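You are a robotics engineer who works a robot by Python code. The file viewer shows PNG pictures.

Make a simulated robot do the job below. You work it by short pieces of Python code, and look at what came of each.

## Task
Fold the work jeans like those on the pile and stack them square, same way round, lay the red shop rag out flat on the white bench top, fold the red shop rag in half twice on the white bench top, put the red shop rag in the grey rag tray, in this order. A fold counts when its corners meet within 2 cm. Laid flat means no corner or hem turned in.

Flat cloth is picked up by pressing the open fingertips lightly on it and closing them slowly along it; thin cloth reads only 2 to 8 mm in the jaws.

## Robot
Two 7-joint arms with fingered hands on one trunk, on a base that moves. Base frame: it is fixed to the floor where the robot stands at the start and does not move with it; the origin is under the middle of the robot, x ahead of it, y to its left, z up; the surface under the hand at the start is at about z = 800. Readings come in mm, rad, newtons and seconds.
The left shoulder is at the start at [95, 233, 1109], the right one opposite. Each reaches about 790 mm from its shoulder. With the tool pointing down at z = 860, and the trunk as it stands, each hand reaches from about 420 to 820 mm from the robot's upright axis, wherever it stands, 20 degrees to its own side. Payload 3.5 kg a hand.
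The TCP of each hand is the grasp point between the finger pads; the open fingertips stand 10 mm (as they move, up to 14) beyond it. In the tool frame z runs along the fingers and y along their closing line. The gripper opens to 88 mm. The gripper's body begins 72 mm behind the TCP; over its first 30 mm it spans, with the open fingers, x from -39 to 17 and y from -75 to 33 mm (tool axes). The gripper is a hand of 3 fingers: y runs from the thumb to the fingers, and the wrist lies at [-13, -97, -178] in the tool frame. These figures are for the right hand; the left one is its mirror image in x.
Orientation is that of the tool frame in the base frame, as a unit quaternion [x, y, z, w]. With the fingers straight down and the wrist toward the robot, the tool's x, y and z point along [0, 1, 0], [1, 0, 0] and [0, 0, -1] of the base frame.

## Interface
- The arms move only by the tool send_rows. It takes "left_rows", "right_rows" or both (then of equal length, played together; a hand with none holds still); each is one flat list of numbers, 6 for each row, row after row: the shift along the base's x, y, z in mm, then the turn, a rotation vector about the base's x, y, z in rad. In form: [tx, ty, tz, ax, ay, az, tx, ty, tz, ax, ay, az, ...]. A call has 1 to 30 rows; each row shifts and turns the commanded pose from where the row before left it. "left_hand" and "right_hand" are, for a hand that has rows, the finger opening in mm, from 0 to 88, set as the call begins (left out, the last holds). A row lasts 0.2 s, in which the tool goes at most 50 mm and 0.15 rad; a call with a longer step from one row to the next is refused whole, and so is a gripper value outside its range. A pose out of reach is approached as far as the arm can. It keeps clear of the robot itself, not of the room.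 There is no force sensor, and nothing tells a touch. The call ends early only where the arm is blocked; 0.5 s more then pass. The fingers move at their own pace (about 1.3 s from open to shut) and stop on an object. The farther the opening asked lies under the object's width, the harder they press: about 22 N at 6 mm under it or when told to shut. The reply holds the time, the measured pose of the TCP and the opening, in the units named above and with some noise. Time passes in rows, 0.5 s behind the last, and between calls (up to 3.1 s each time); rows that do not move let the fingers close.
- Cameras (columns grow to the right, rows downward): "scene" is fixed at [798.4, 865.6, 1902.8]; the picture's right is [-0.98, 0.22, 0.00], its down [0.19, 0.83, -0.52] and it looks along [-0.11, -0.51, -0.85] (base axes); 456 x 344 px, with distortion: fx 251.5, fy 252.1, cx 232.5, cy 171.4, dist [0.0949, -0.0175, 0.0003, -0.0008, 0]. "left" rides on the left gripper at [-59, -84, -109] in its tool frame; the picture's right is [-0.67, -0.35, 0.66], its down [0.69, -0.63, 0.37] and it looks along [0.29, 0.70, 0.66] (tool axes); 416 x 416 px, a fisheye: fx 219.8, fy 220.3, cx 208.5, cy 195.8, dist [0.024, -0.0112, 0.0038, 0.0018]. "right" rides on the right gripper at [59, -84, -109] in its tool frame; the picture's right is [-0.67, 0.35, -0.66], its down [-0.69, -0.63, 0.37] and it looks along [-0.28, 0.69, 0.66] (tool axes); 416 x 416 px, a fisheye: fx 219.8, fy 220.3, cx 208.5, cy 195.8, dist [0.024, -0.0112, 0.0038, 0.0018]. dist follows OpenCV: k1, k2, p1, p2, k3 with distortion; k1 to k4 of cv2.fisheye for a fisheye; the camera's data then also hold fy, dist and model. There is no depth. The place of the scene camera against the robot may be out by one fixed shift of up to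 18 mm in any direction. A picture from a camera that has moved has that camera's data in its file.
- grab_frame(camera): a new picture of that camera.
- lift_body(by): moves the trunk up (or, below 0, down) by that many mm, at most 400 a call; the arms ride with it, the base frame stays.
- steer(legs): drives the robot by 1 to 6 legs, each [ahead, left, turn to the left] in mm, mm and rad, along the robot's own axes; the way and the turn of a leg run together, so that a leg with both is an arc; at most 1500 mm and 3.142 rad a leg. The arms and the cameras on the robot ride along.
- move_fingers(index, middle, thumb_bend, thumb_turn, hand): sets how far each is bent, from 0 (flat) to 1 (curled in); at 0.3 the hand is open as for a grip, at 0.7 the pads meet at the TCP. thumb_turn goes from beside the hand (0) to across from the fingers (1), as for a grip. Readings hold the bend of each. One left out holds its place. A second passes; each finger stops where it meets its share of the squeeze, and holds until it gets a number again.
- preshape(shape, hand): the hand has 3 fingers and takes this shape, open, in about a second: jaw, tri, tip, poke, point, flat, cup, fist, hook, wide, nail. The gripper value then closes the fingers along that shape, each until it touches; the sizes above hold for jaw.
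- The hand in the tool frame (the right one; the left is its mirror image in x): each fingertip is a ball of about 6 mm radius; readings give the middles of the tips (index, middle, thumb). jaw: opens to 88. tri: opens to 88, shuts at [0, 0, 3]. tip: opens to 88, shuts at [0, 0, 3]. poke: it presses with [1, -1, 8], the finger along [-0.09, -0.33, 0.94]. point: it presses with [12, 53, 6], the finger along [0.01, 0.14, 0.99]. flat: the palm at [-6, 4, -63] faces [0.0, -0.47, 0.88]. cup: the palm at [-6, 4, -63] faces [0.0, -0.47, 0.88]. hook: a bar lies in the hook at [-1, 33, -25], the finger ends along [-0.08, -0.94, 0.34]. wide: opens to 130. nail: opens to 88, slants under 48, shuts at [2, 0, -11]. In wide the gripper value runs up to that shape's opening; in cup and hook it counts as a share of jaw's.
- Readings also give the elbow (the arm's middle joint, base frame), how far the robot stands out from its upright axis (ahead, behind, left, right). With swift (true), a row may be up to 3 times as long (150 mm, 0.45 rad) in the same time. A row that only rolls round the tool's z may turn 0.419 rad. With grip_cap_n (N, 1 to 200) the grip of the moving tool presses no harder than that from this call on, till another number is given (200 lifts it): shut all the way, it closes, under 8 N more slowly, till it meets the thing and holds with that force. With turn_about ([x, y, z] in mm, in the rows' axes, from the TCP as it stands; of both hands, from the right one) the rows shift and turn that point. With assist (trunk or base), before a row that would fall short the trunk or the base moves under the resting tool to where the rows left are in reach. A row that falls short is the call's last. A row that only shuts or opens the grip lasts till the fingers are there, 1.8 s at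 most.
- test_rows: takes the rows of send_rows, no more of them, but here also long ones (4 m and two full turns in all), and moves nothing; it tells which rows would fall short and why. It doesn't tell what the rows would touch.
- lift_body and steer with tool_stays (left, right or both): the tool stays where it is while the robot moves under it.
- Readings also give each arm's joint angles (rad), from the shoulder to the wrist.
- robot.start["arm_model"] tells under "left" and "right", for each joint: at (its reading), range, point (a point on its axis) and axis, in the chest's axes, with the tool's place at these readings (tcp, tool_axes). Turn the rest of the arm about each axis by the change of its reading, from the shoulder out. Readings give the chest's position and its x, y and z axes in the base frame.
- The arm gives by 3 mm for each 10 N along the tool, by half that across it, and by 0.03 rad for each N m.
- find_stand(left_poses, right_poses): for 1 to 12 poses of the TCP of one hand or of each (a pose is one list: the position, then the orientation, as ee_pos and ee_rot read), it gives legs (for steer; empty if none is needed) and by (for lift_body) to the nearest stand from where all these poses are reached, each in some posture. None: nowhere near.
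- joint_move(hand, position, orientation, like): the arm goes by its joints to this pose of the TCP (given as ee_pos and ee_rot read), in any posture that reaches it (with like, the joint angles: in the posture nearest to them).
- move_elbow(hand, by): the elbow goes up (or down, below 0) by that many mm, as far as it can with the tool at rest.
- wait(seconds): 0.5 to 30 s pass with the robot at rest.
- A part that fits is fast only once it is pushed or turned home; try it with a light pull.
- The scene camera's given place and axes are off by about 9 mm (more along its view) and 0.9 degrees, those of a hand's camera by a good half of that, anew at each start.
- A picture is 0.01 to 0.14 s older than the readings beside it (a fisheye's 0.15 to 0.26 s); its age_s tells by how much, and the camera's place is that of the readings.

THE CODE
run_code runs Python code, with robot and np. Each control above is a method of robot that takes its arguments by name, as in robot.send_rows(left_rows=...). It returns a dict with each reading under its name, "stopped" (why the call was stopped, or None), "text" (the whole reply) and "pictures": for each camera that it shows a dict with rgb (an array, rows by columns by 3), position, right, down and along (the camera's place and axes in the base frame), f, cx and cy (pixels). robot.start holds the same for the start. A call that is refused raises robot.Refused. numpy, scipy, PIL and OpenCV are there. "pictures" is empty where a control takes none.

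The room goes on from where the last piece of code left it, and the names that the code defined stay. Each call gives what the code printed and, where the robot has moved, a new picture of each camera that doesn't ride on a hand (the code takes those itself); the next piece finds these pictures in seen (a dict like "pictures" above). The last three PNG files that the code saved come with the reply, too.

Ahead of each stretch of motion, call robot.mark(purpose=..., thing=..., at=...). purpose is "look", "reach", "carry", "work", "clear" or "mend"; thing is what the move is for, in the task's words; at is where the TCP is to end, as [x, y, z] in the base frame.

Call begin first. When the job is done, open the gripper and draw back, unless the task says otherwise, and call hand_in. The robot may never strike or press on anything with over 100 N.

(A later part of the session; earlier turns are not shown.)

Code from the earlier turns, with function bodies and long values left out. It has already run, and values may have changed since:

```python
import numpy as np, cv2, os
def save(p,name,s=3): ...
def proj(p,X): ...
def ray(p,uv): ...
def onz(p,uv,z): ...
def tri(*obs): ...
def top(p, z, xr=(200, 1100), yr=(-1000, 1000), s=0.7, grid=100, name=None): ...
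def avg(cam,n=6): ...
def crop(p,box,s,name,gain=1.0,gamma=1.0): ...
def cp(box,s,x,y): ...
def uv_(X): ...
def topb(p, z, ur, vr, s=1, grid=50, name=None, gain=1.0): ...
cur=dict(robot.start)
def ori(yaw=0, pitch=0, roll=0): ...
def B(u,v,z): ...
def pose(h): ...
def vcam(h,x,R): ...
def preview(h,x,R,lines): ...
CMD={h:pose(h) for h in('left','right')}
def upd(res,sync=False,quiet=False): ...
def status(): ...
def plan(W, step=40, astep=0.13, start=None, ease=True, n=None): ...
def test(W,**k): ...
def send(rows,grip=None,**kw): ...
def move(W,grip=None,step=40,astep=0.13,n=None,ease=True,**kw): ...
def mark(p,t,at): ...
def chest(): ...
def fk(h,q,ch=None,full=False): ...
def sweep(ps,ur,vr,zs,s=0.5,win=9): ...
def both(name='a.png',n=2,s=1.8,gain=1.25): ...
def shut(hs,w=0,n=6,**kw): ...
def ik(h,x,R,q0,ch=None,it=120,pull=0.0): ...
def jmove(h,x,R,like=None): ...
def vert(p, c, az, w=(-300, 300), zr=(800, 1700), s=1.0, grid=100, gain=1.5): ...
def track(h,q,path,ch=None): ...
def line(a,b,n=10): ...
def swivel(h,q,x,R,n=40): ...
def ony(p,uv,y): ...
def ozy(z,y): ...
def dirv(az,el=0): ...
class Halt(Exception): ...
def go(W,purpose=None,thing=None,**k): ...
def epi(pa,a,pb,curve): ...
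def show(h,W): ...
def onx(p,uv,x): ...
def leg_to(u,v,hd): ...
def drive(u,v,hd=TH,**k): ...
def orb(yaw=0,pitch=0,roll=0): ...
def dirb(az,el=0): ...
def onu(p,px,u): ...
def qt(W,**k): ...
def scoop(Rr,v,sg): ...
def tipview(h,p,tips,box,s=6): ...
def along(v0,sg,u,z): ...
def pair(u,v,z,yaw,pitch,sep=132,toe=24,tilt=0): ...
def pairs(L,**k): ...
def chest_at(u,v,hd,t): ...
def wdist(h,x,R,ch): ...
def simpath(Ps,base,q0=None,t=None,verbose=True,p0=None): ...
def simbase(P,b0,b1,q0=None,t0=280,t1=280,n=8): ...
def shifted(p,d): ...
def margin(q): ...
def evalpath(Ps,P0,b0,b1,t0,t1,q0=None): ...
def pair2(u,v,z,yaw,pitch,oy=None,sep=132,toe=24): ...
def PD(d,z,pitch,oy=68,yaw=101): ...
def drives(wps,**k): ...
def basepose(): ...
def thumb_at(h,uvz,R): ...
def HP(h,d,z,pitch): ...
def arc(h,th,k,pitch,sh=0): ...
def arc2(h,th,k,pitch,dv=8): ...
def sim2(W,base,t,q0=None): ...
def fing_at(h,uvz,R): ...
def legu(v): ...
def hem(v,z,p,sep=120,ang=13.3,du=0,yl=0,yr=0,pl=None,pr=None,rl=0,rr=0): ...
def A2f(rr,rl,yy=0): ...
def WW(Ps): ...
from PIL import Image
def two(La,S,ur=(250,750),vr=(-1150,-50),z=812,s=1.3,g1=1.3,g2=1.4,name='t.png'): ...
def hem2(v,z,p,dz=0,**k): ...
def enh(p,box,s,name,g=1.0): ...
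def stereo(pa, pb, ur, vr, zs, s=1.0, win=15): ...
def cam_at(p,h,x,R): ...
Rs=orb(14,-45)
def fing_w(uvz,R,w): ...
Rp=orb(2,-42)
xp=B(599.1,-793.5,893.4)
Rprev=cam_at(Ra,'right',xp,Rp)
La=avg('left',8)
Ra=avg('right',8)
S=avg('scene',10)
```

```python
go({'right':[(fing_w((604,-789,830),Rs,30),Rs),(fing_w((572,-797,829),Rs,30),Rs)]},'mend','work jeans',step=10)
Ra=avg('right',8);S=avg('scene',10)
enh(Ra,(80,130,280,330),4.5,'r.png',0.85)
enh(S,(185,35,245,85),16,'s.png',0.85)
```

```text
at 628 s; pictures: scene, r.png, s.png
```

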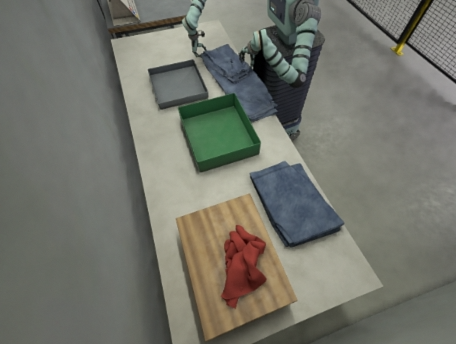

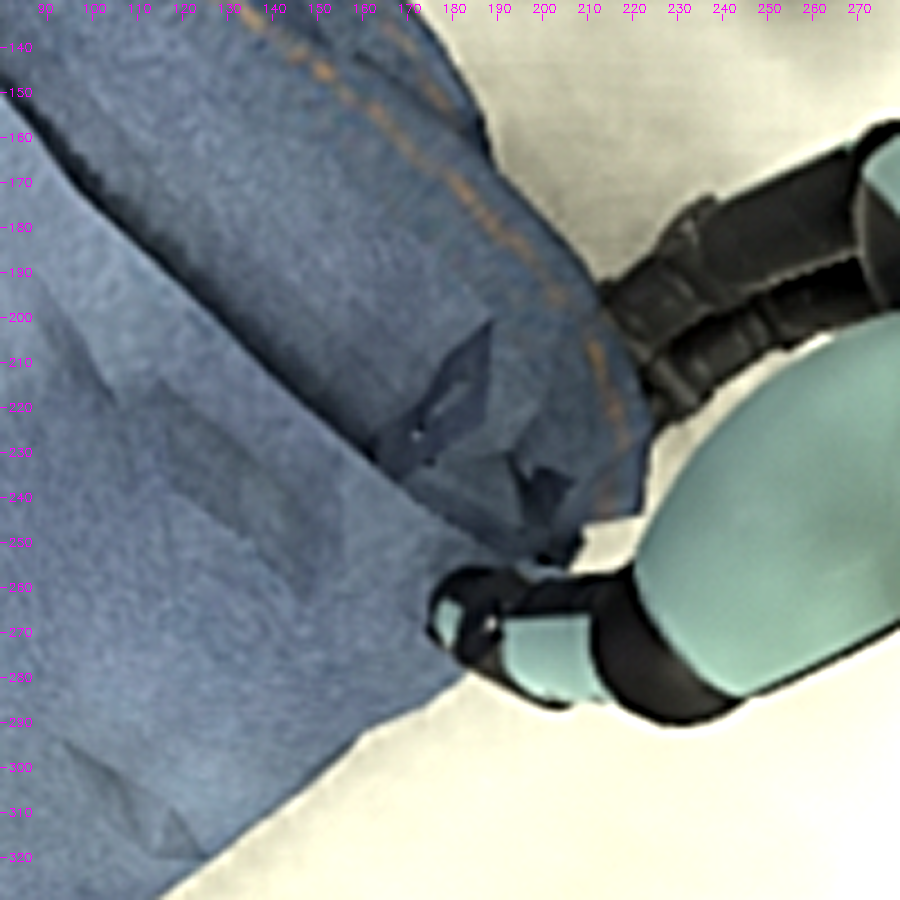

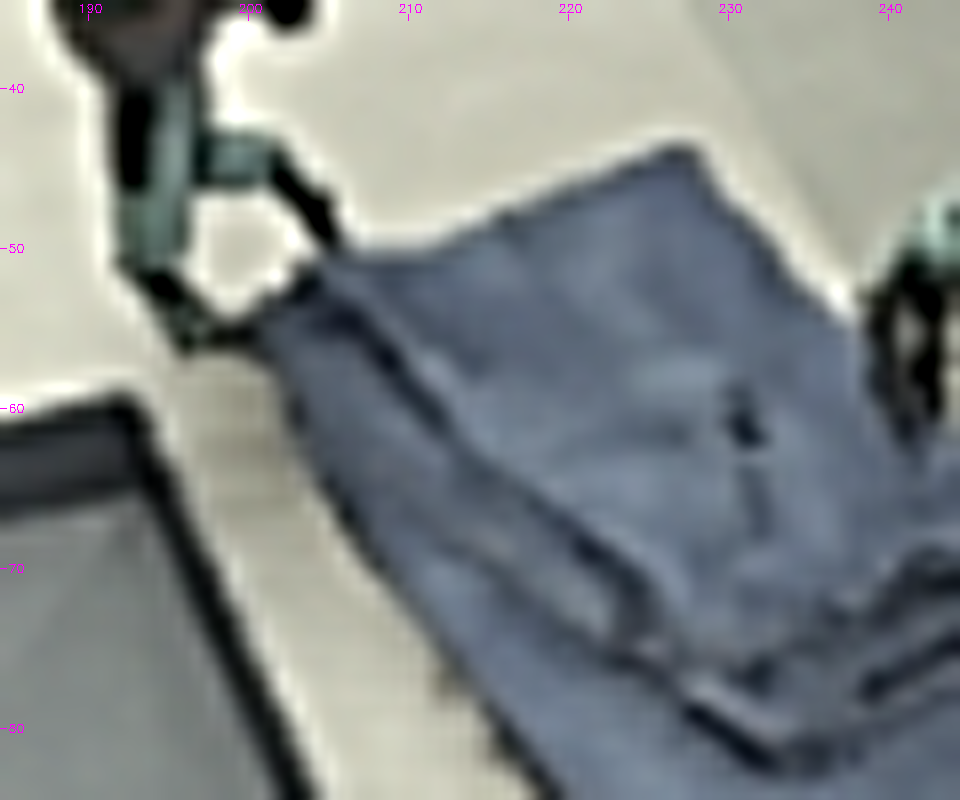

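```python
La=avg('left',6);L_a=La
d=B(0.97,0.24,0)-B(0,0,0)
send({'right':np.array([np.r_[d*3+[0,0,-1],0,0,0]]*4+[np.zeros(6)]*3)},grip={'right':0},grip_cap_n=10)
x=uv_(CMD['right'][0]);print(x,cur['right_gripper_width'])
go({'right':[(B(x[0]+12,x[1]-24,x[2]-2),Rs)]},'mend','work jeans',step=7,grip_cap_n=10)
La=avg('left',6);Ra=avg('right',5)
a=topb(L_a,816,(270,640),(-900,-420),2,50,None,1.5);b=topb(La,816,(270,640),(-900,-420),2,50,None,1.5)
Image.fromarray(np.vstack([np.asarray(a),np.asarray(b)])).save('t.png')
enh(Ra,(80,130,280,330),4.5,'r.png',0.85)
```

```text
[ 570.8 -795.3  842. ] 0.0
at 631 s; pictures: scene, t.png, r.png
```

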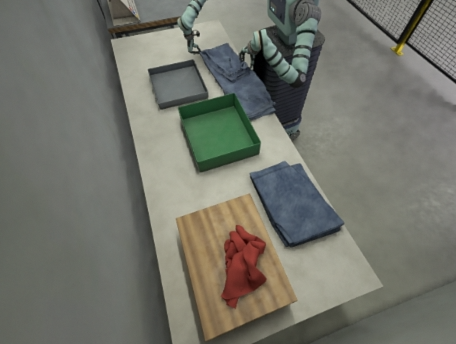

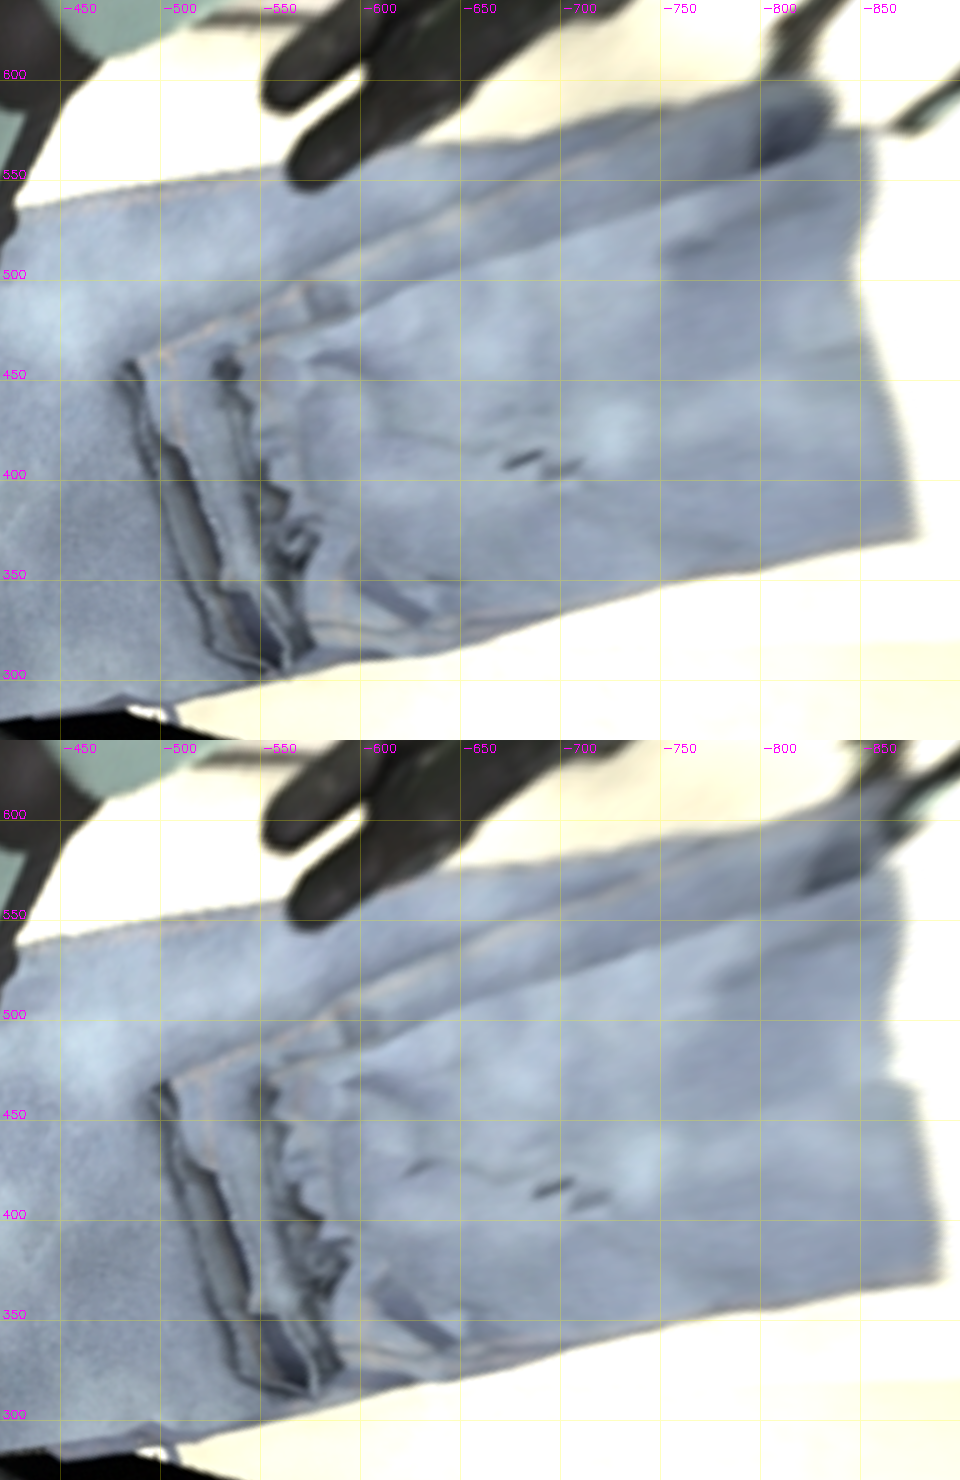

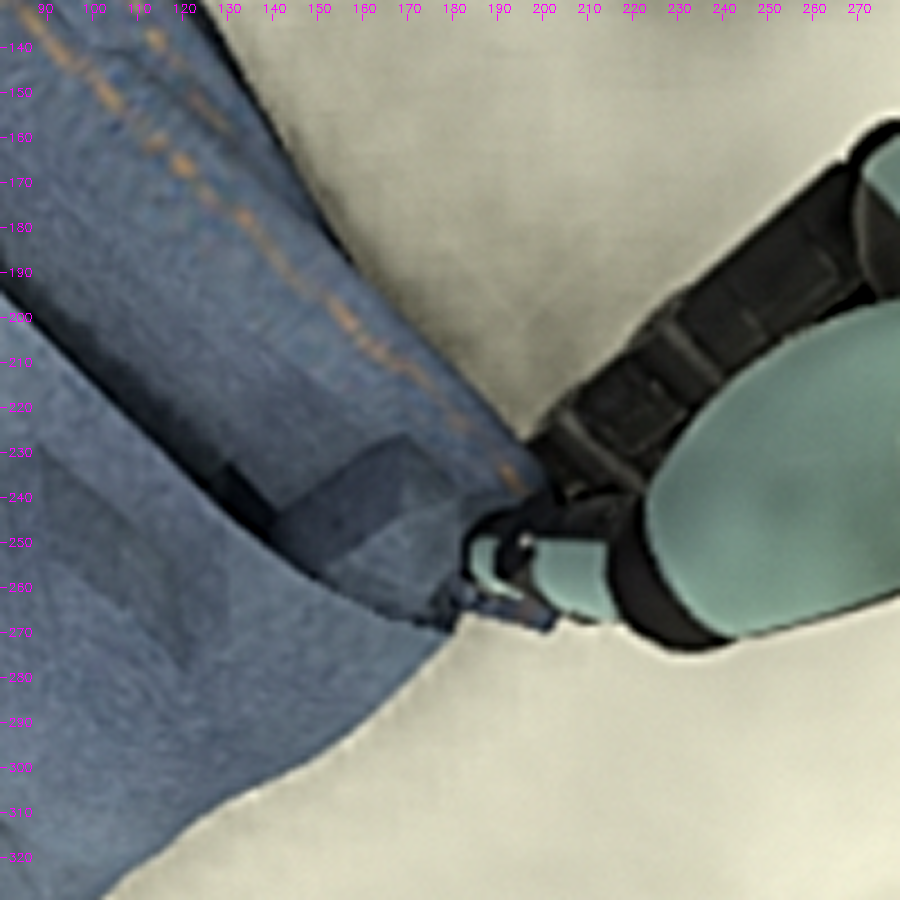

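```python
Rl=orb(-78,0)
go({'left':[(B(465,-435,870),Rl),(B(470,-440,822),Rl),(B(470,-440,813),Rl)]},'mend','work jeans',step=25)
print(uv_(pose('left')[0]));L_a=avg('left',5)
x=uv_(CMD['right'][0])
go({'right':[(B(x[0]-2,x[1]-22,x[2]-4),Rs)]},'mend','work jeans',step=6,grip_cap_n=10)
status()
La=avg('left',6);Ra=avg('right',5)
a=topb(L_a,816,(290,600),(-800,-440),2.4,50,None,1.5);b=topb(La,816,(290,600),(-800,-440),2.4,50,None,1.5)
Image.fromarray(np.vstack([np.asarray(a),np.asarray(b)])).save('t.png')
enh(Ra,(80,130,280,330),4.5,'r.png',0.85)
```

```text
[ 471.1 -438.1  813.7]
left [ 525.3 -371.8  814.4] bench [ 470.7 -438.8  814.4] w 41.5 err [0.6 1.3 1.4] 0.003 elbow [242.0, -323.7, 887.9] q [ 0.44  0.22  0.12  1.72  1.72 -2.32 -0.28]
right [ 686.3 -753.4  835.5] bench [ 579.2 -838.6  835.5] w 0.0 err [-2.   2.5 -0.5] 0.007 elbow [532.1, -908.9, 1138.9] q [ 1.48  0.71 -1.63  1.01  2.25 -1.55  0.83]
t 635.2 base [120.2, -648.0, 0.194] trunk [-239.0, 216.0] chest [132.7, -647.2, 1162.1]
at 635 s; pictures: scene, t.png, r.png
```

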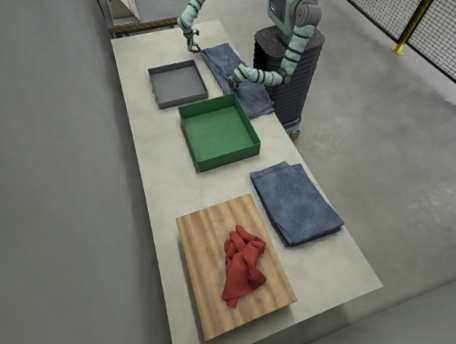

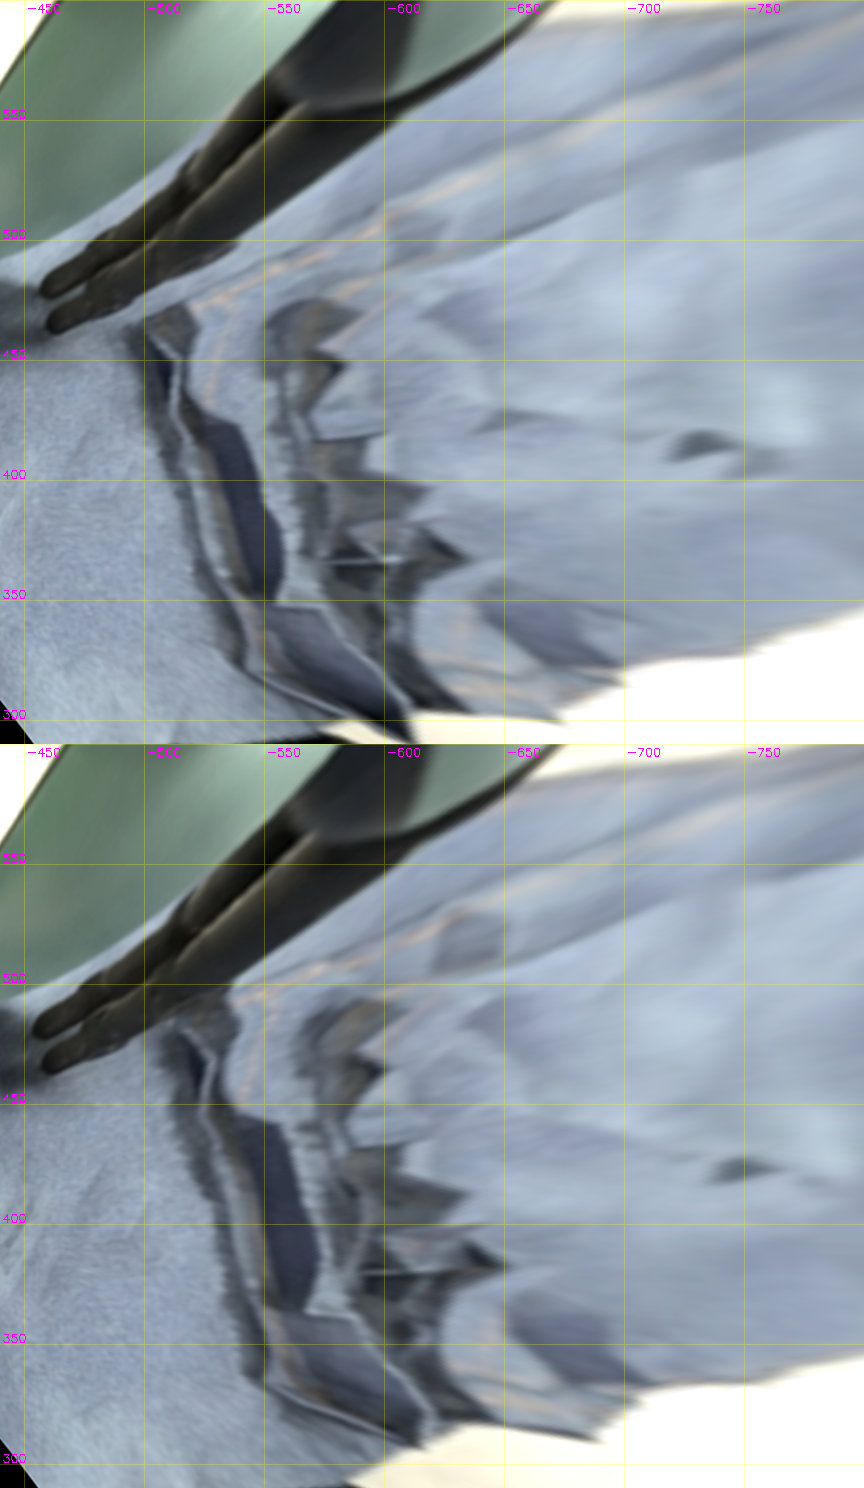

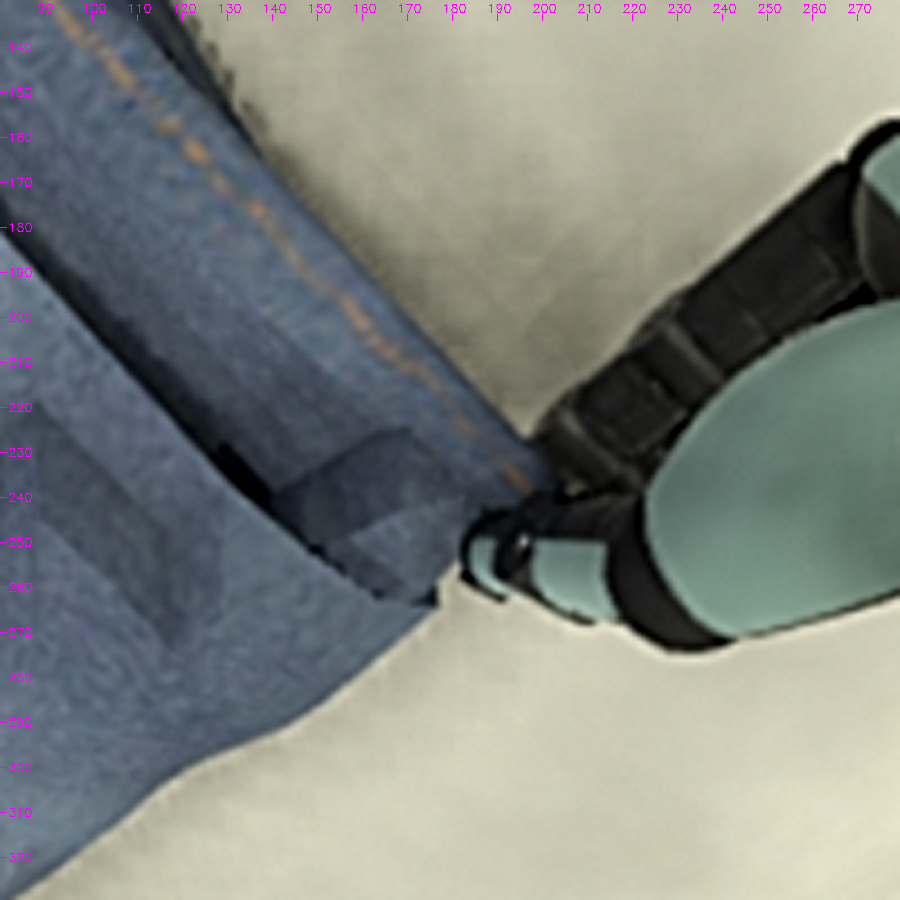

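```python
x=uv_(CMD['right'][0])
Wq={'right':[(B(x[0]+4,x[1],x[2]),Rs),(B(x[0]+32,x[1]+2,x[2]+8),Rs),(B(600,-820,920),orb(25,-35)),(B(520,-680,985),orb(70,-25)),(B(460,-570,985),orb(95,-30))],
    'left':[(B(470,-440,825),Rl),(B(468,-440,870),Rl),(B(430,-440,950),Rl),(B(370,-440,980),orb(-78,10)),(B(335,-470,975),orb(-78,15))]}
print(qt(Wq,step=35))
go(Wq,'clear','work jeans',grip={'right':44,'left':56},step=35)
La=avg('left',6);Ra=avg('right',6)
a=topb(La,816,(270,640),(-900,-420),2,50,None,1.5);b=topb(Ra,816,(270,640),(-900,-420),2,50,None,1.5)
Image.fromarray(np.vstack([np.asarray(a),np.asarray(b)])).save('t.png');Lh,Rh=La,Ra
```

```text
every row is in reach
at 639 s; pictures: scene, t.png
```

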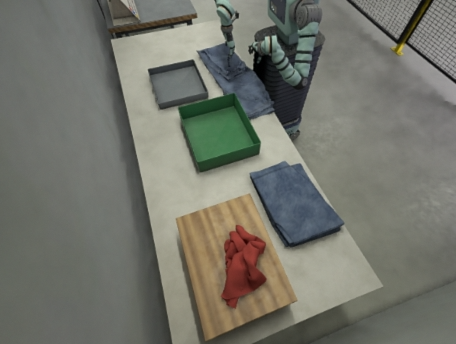

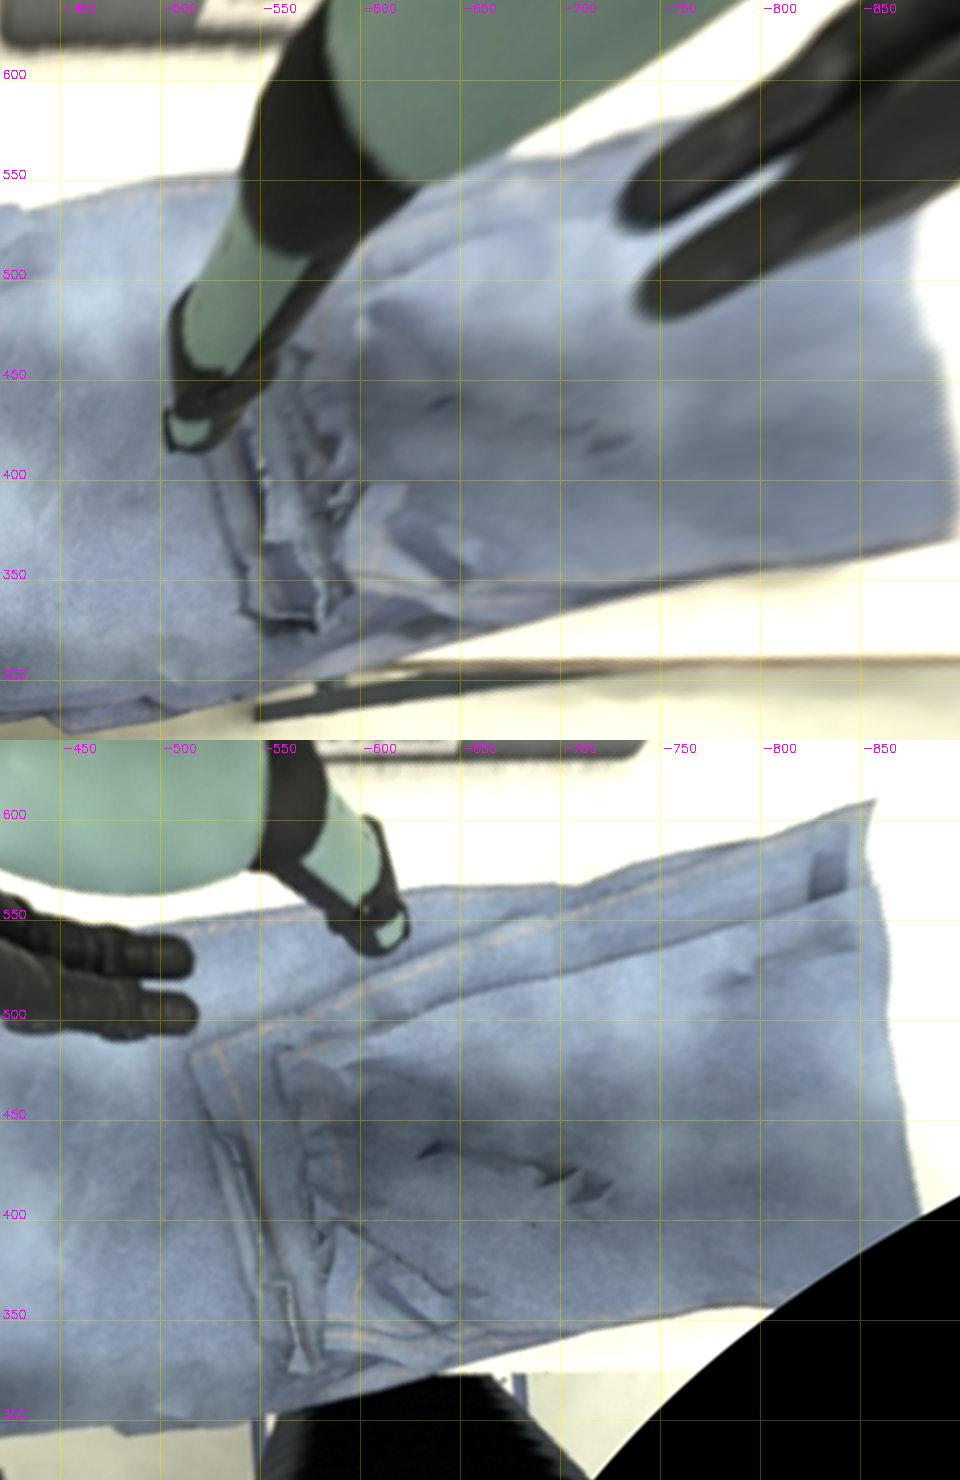

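```python
mark('reach','work jeans',B(462,-150,900))
r=drives([(30,-250,2)]);status()
La,Ra=both('h.png',6)
a=topb(La,810,(250,560),(-420,-60),2.6,50,None,1.5);b=topb(Ra,810,(250,560),(-420,-60),2.6,50,None,1.5)
Image.fromarray(np.hstack([np.asarray(a),np.asarray(b)])).save('t.png');print(uv_(La['position']),uv_(Ra['position']))
```

```text
base at [  27. -252.] hd 2.3 []
left [342.9 -19.5 973.8] bench [337.2 -65.3 973.8] w 56.9 err [0. 0. 0.] 0.0 elbow [120.3, 163.0, 909.6] q [ 0.28  0.53  0.19  2.41  2.31 -2.19  0.27]
right [ 476.9 -103.7  986.7] bench [ 458.7 -166.7  986.7] w 43.7 err [0. 0. 0.] 0.0 elbow [461.9, -385.8, 1210.3] q [ 1.8   0.38 -1.39  1.43  2.21 -1.63  0.3 ]
t 641.7 base [60.9, -246.4, 0.174] trunk [-239.0, 215.0] chest [72.7, -241.6, 1162.8]
[ 258.6   33.3 1057.9] [ 401.7 -189.  1121.9]
at 642 s; pictures: scene, h.png, t.png
```

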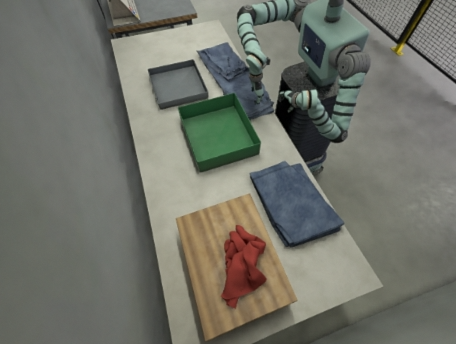

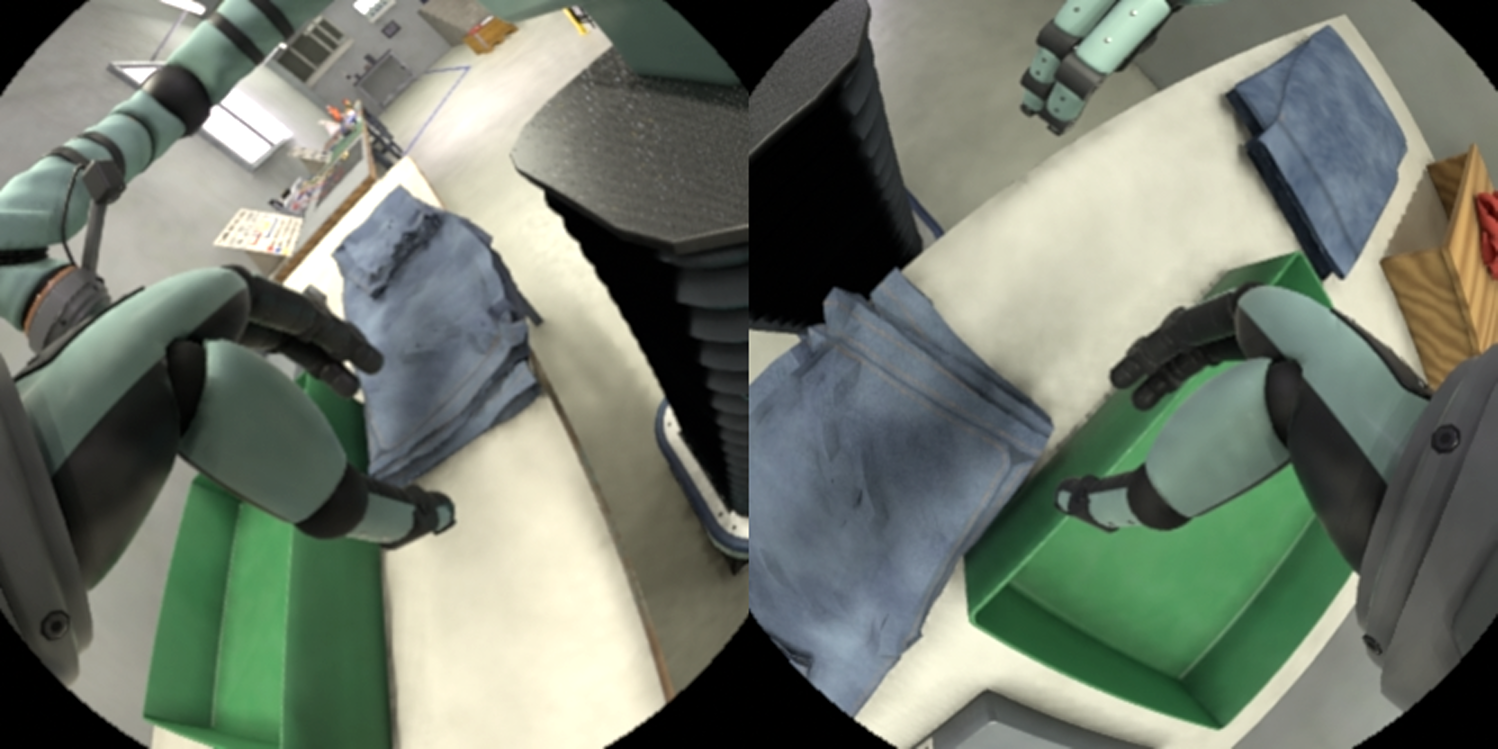

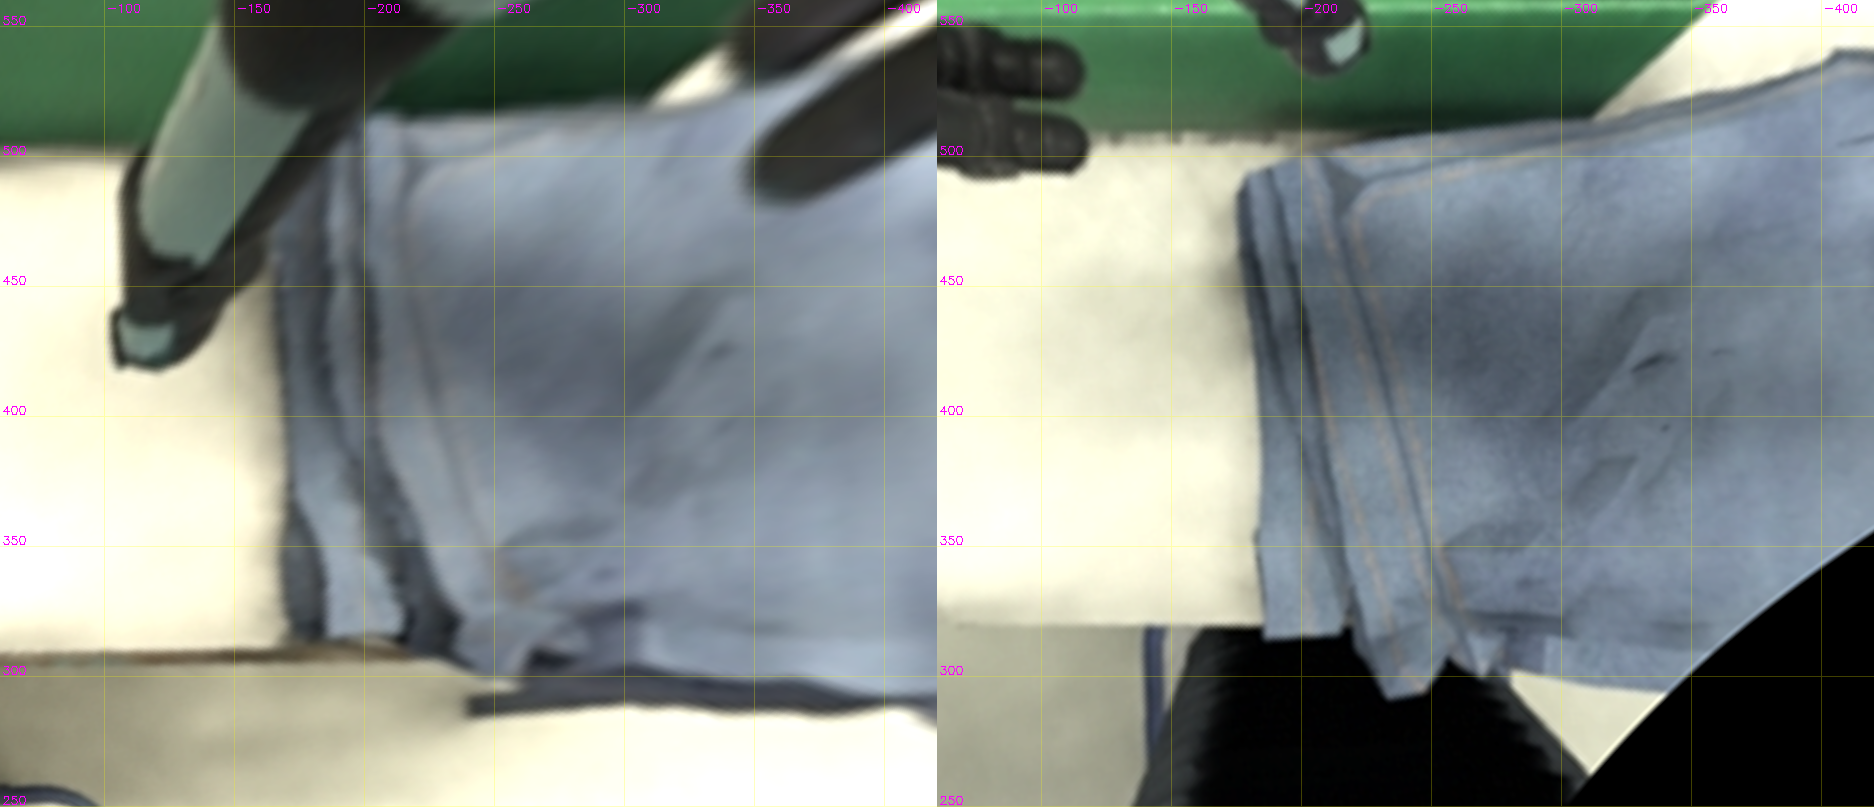

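```python
La=avg('left',10);Ra=avg('right',10)
enh(La,(190,150,320,290),7,'l.png',0.85)
enh(Ra,(20,130,190,280),6,'r.png',0.85)
S=avg('scene',10);enh(S,(225,85,290,130),15,'s.png',0.85)
```

```text
at 642 s; pictures: l.png, r.png, s.png
```

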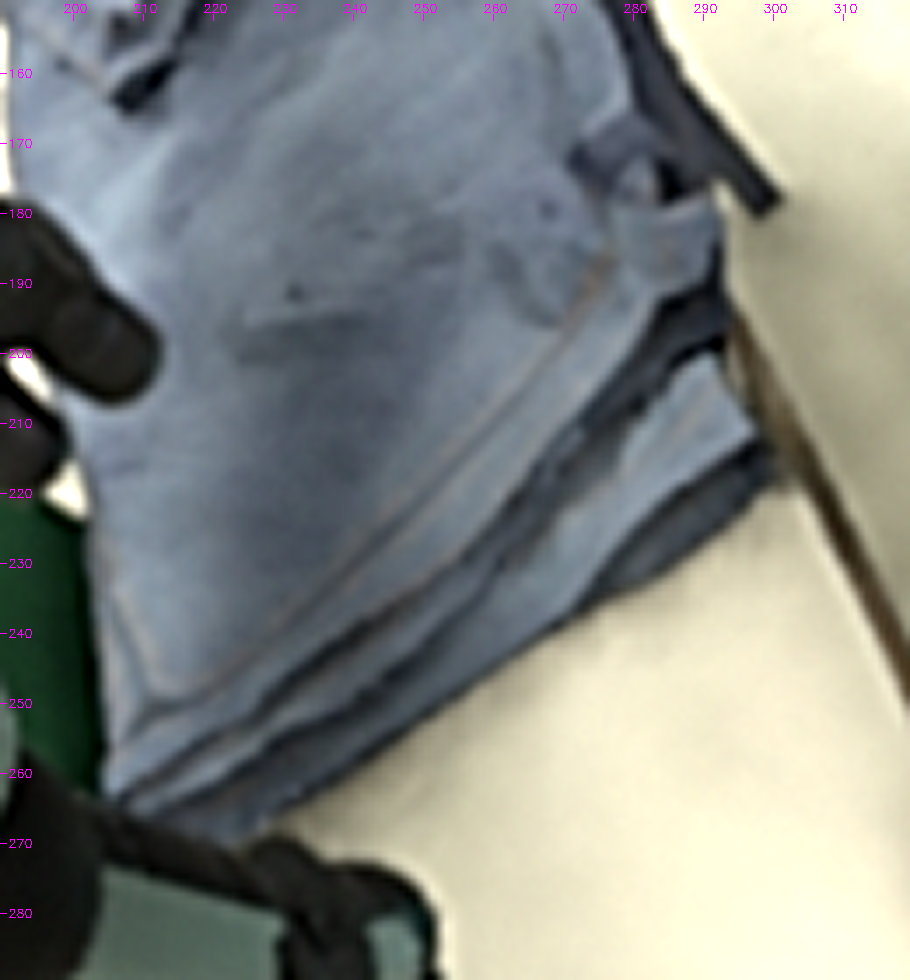

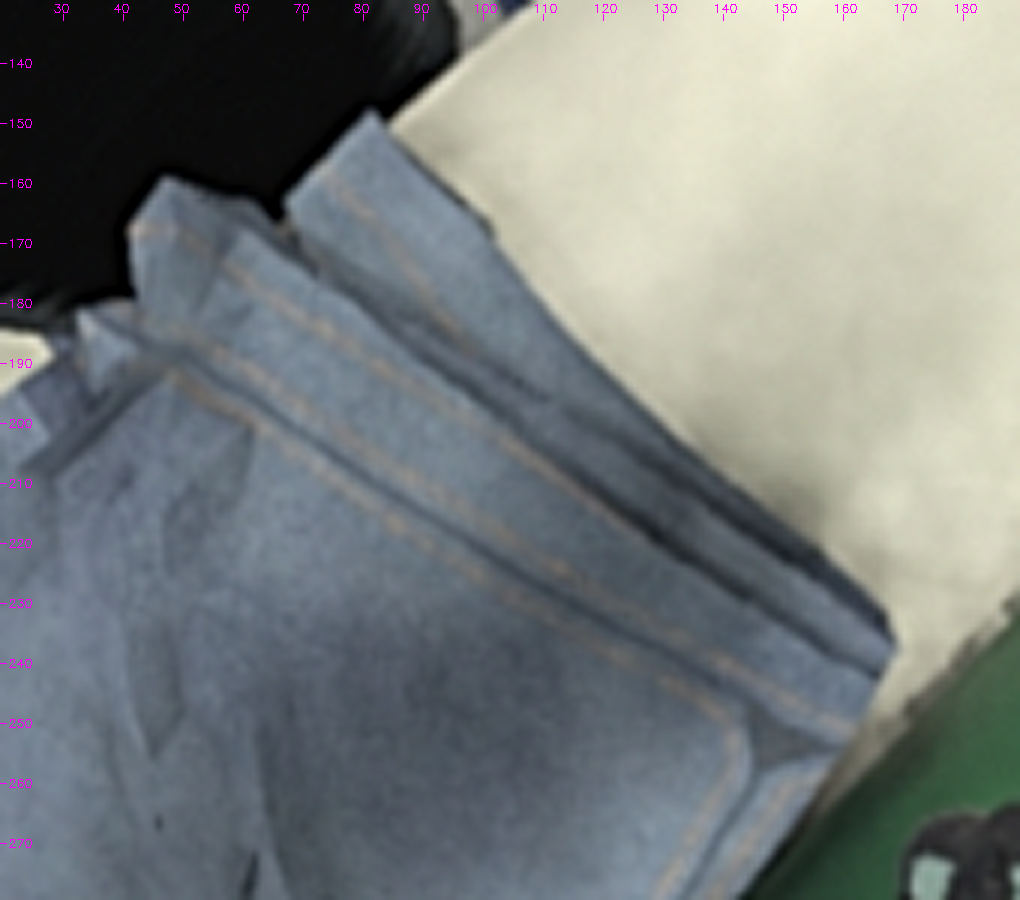

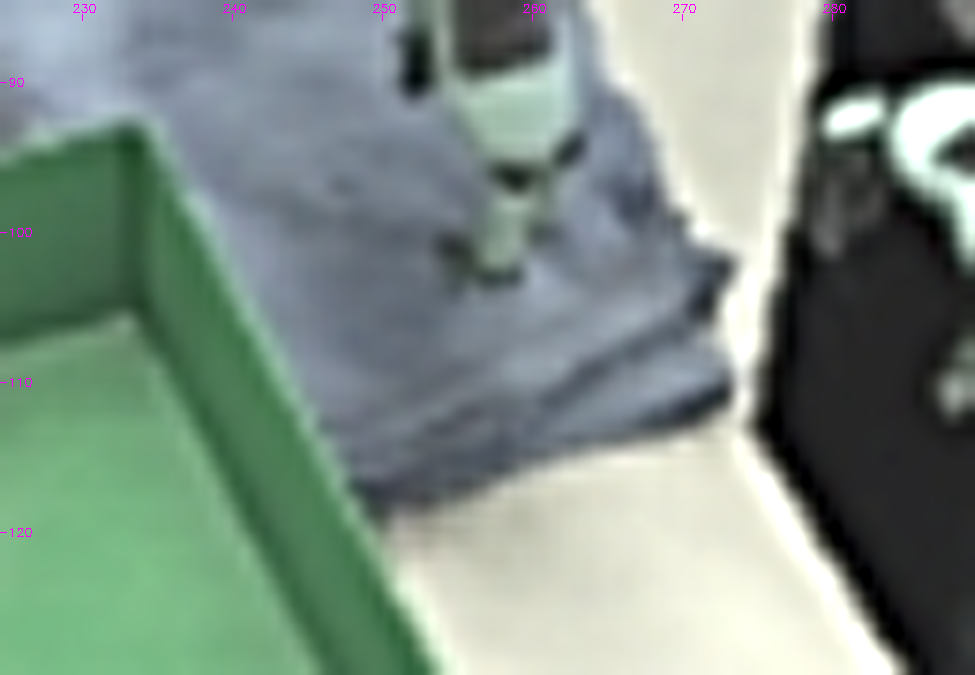

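```python
for px in[(124,344),(306,141)]: print(uv_(onz(Ra,px,900)).round())
for n,a,b in[('bot corner',(82,148),(297,211)),('top corner',(47.5,159),(292,179)),('top band kink',(58,168),(282,193)),('far stitch',(143,251),(212.5,249)),('far corner',(168,237),(206,265))]:
    X,e=tri((Ra,a),(La,b));print(n,uv_(X).round(),e)
for px in[(299,217),(272,236),(250,252),(235,262),(222,269)]: print(px,[uv_(onz(La,px,z)).round().tolist() for z in(802,808,814)])
for px in[(101,167),(120,191),(140,208),(155,220),(166,231)]: print(px,[uv_(onz(Ra,px,z)).round().tolist() for z in(802,812)])
```

```text
[ 517. -310.  900.]
[514.  53. 900.]
bot corner [ 315. -185.  812.] [0.3, 0.3]
top corner [ 297. -231.  828.] [1.3, 1.3]
top band kink [ 319. -225.  825.] [2.9, 2.9]
far stitch [ 481. -217.  817.] [4.2, 4.2]
far corner [ 488. -179.  830.] [3.0, 3.0]
(299, 217) [[318.0, -182.0, 802.0], [317.0, -177.0, 808.0], [316.0, -172.0, 814.0]]
(272, 236) [[370.0, -180.0, 802.0], [368.0, -175.0, 808.0], [365.0, -170.0, 814.0]]
(250, 252) [[416.0, -176.0, 802.0], [412.0, -171.0, 808.0], [409.0, -166.0, 814.0]]
(235, 262) [[449.0, -174.0, 802.0], [445.0, -169.0, 808.0], [440.0, -164.0, 814.0]]
(222, 269) [[480.0, -174.0, 802.0], [474.0, -170.0, 808.0], [469.0, -165.0, 814.0]]
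(101, 167) [[353.0, -182.0, 802.0], [354.0, -182.0, 812.0]]
(120, 191) [[396.0, -184.0, 802.0], [396.0, -184.0, 812.0]]
(140, 208) [[434.0, -180.0, 802.0], [433.0, -180.0, 812.0]]
(155, 220) [[462.0, -176.0, 802.0], [460.0, -176.0, 812.0]]
(166, 231) [[485.0, -175.0, 802.0], [483.0, -176.0, 812.0]]
at 642 s; pictures: none, as the robot has not moved
```

```python
Rr=orb(95,-50)
Wq={'right':[(fing_w((460,-140,860),Rr,44),Rr),(fing_w((462,-155,812),Rr,44),Rr),(fing_w((464,-170,807.5),Rr,44),Rr),(fing_w((467,-202,807.5),Rr,44),Rr)],
    'left':[(B(330,-70,940),orb(-78,22)),(B(325,-85,905),orb(-78,30)),(B(325,-90,895),orb(-78,33)),(B(325,-95,890),orb(-78,35))]}
print(qt(Wq,step=18))
go(Wq,'reach','work jeans',step=18)
status()
La,Ra=both('h.png',4)
```

```text
every row is in reach
left [334.4 -51.1 890.7] bench [324.5 -95.4 890.7] w 56.9 err [-0.4 -0.5  0.7] 0.007 elbow [30.4, 58.3, 864.7] q [-0.06  0.2   0.19  2.26  2.14 -1.99 -0.38]
right [ 491.3 -153.8  831.1] bench [ 466.3 -218.2  831.1] w 44.6 err [-0.1 -0.4  0.2] 0.006 elbow [446.0, -347.0, 1130.8] q [ 1.62  0.16 -1.66  1.19  2.04 -1.67  0.26]
t 645.5 base [61.0, -246.6, 0.174] trunk [-239.0, 215.0] chest [71.4, -243.2, 1162.0]
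at 646 s; pictures: scene, h.png
```

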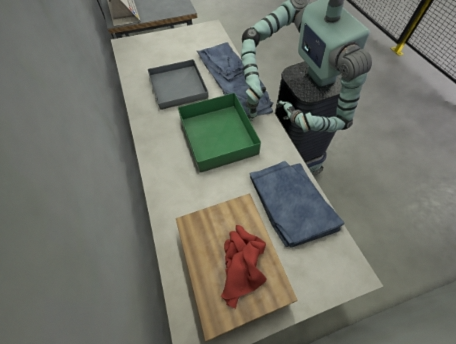

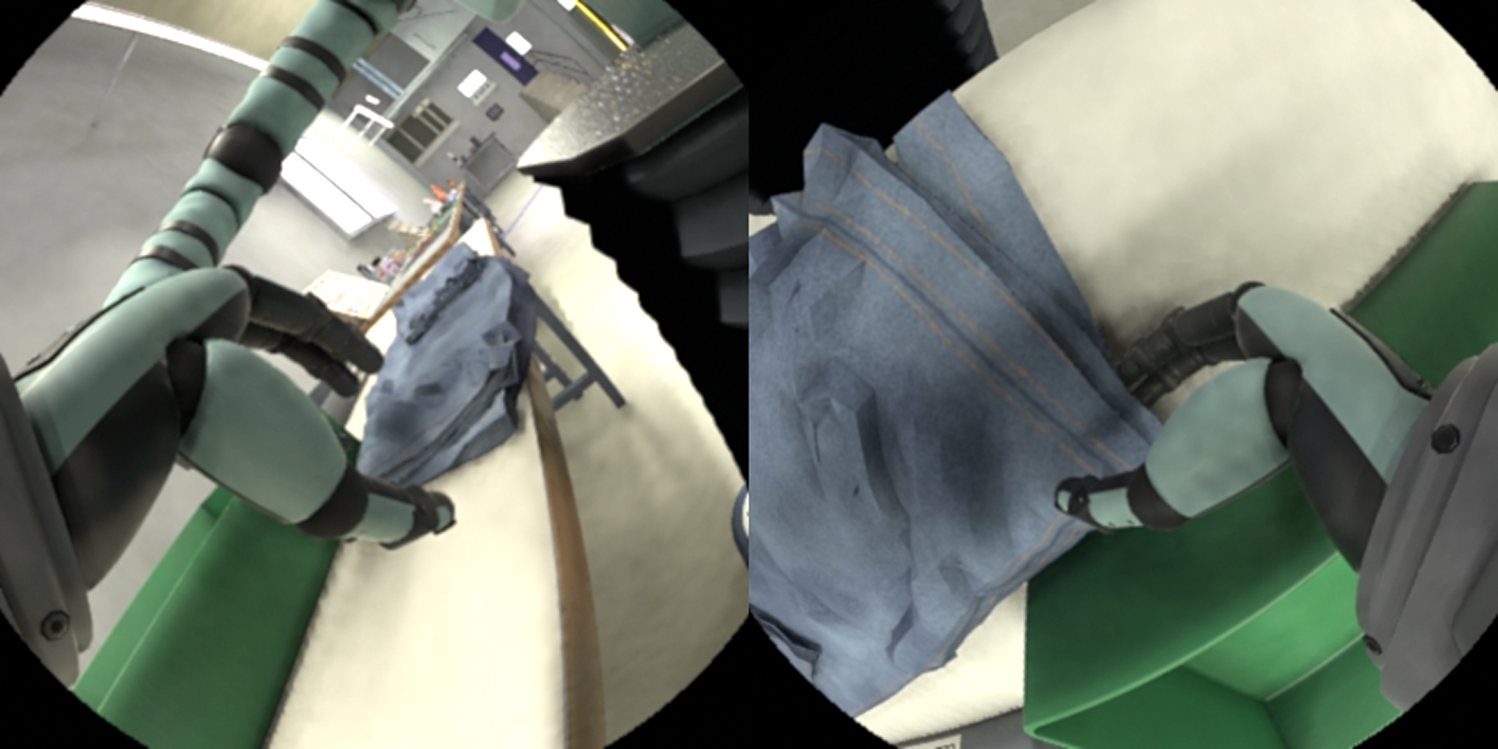

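```python
Ra=avg('right',8);La=avg('left',6)
enh(Ra,(130,130,290,300),6,'r.png',0.85)
topb(Ra,812,(270,540),(-420,-120),3.2,20,'t.png',1.5)
S=avg('scene',10);enh(S,(225,85,290,130),15,'s.png',0.85)
```

```text
at 646 s; pictures: r.png, t.png, s.png
```

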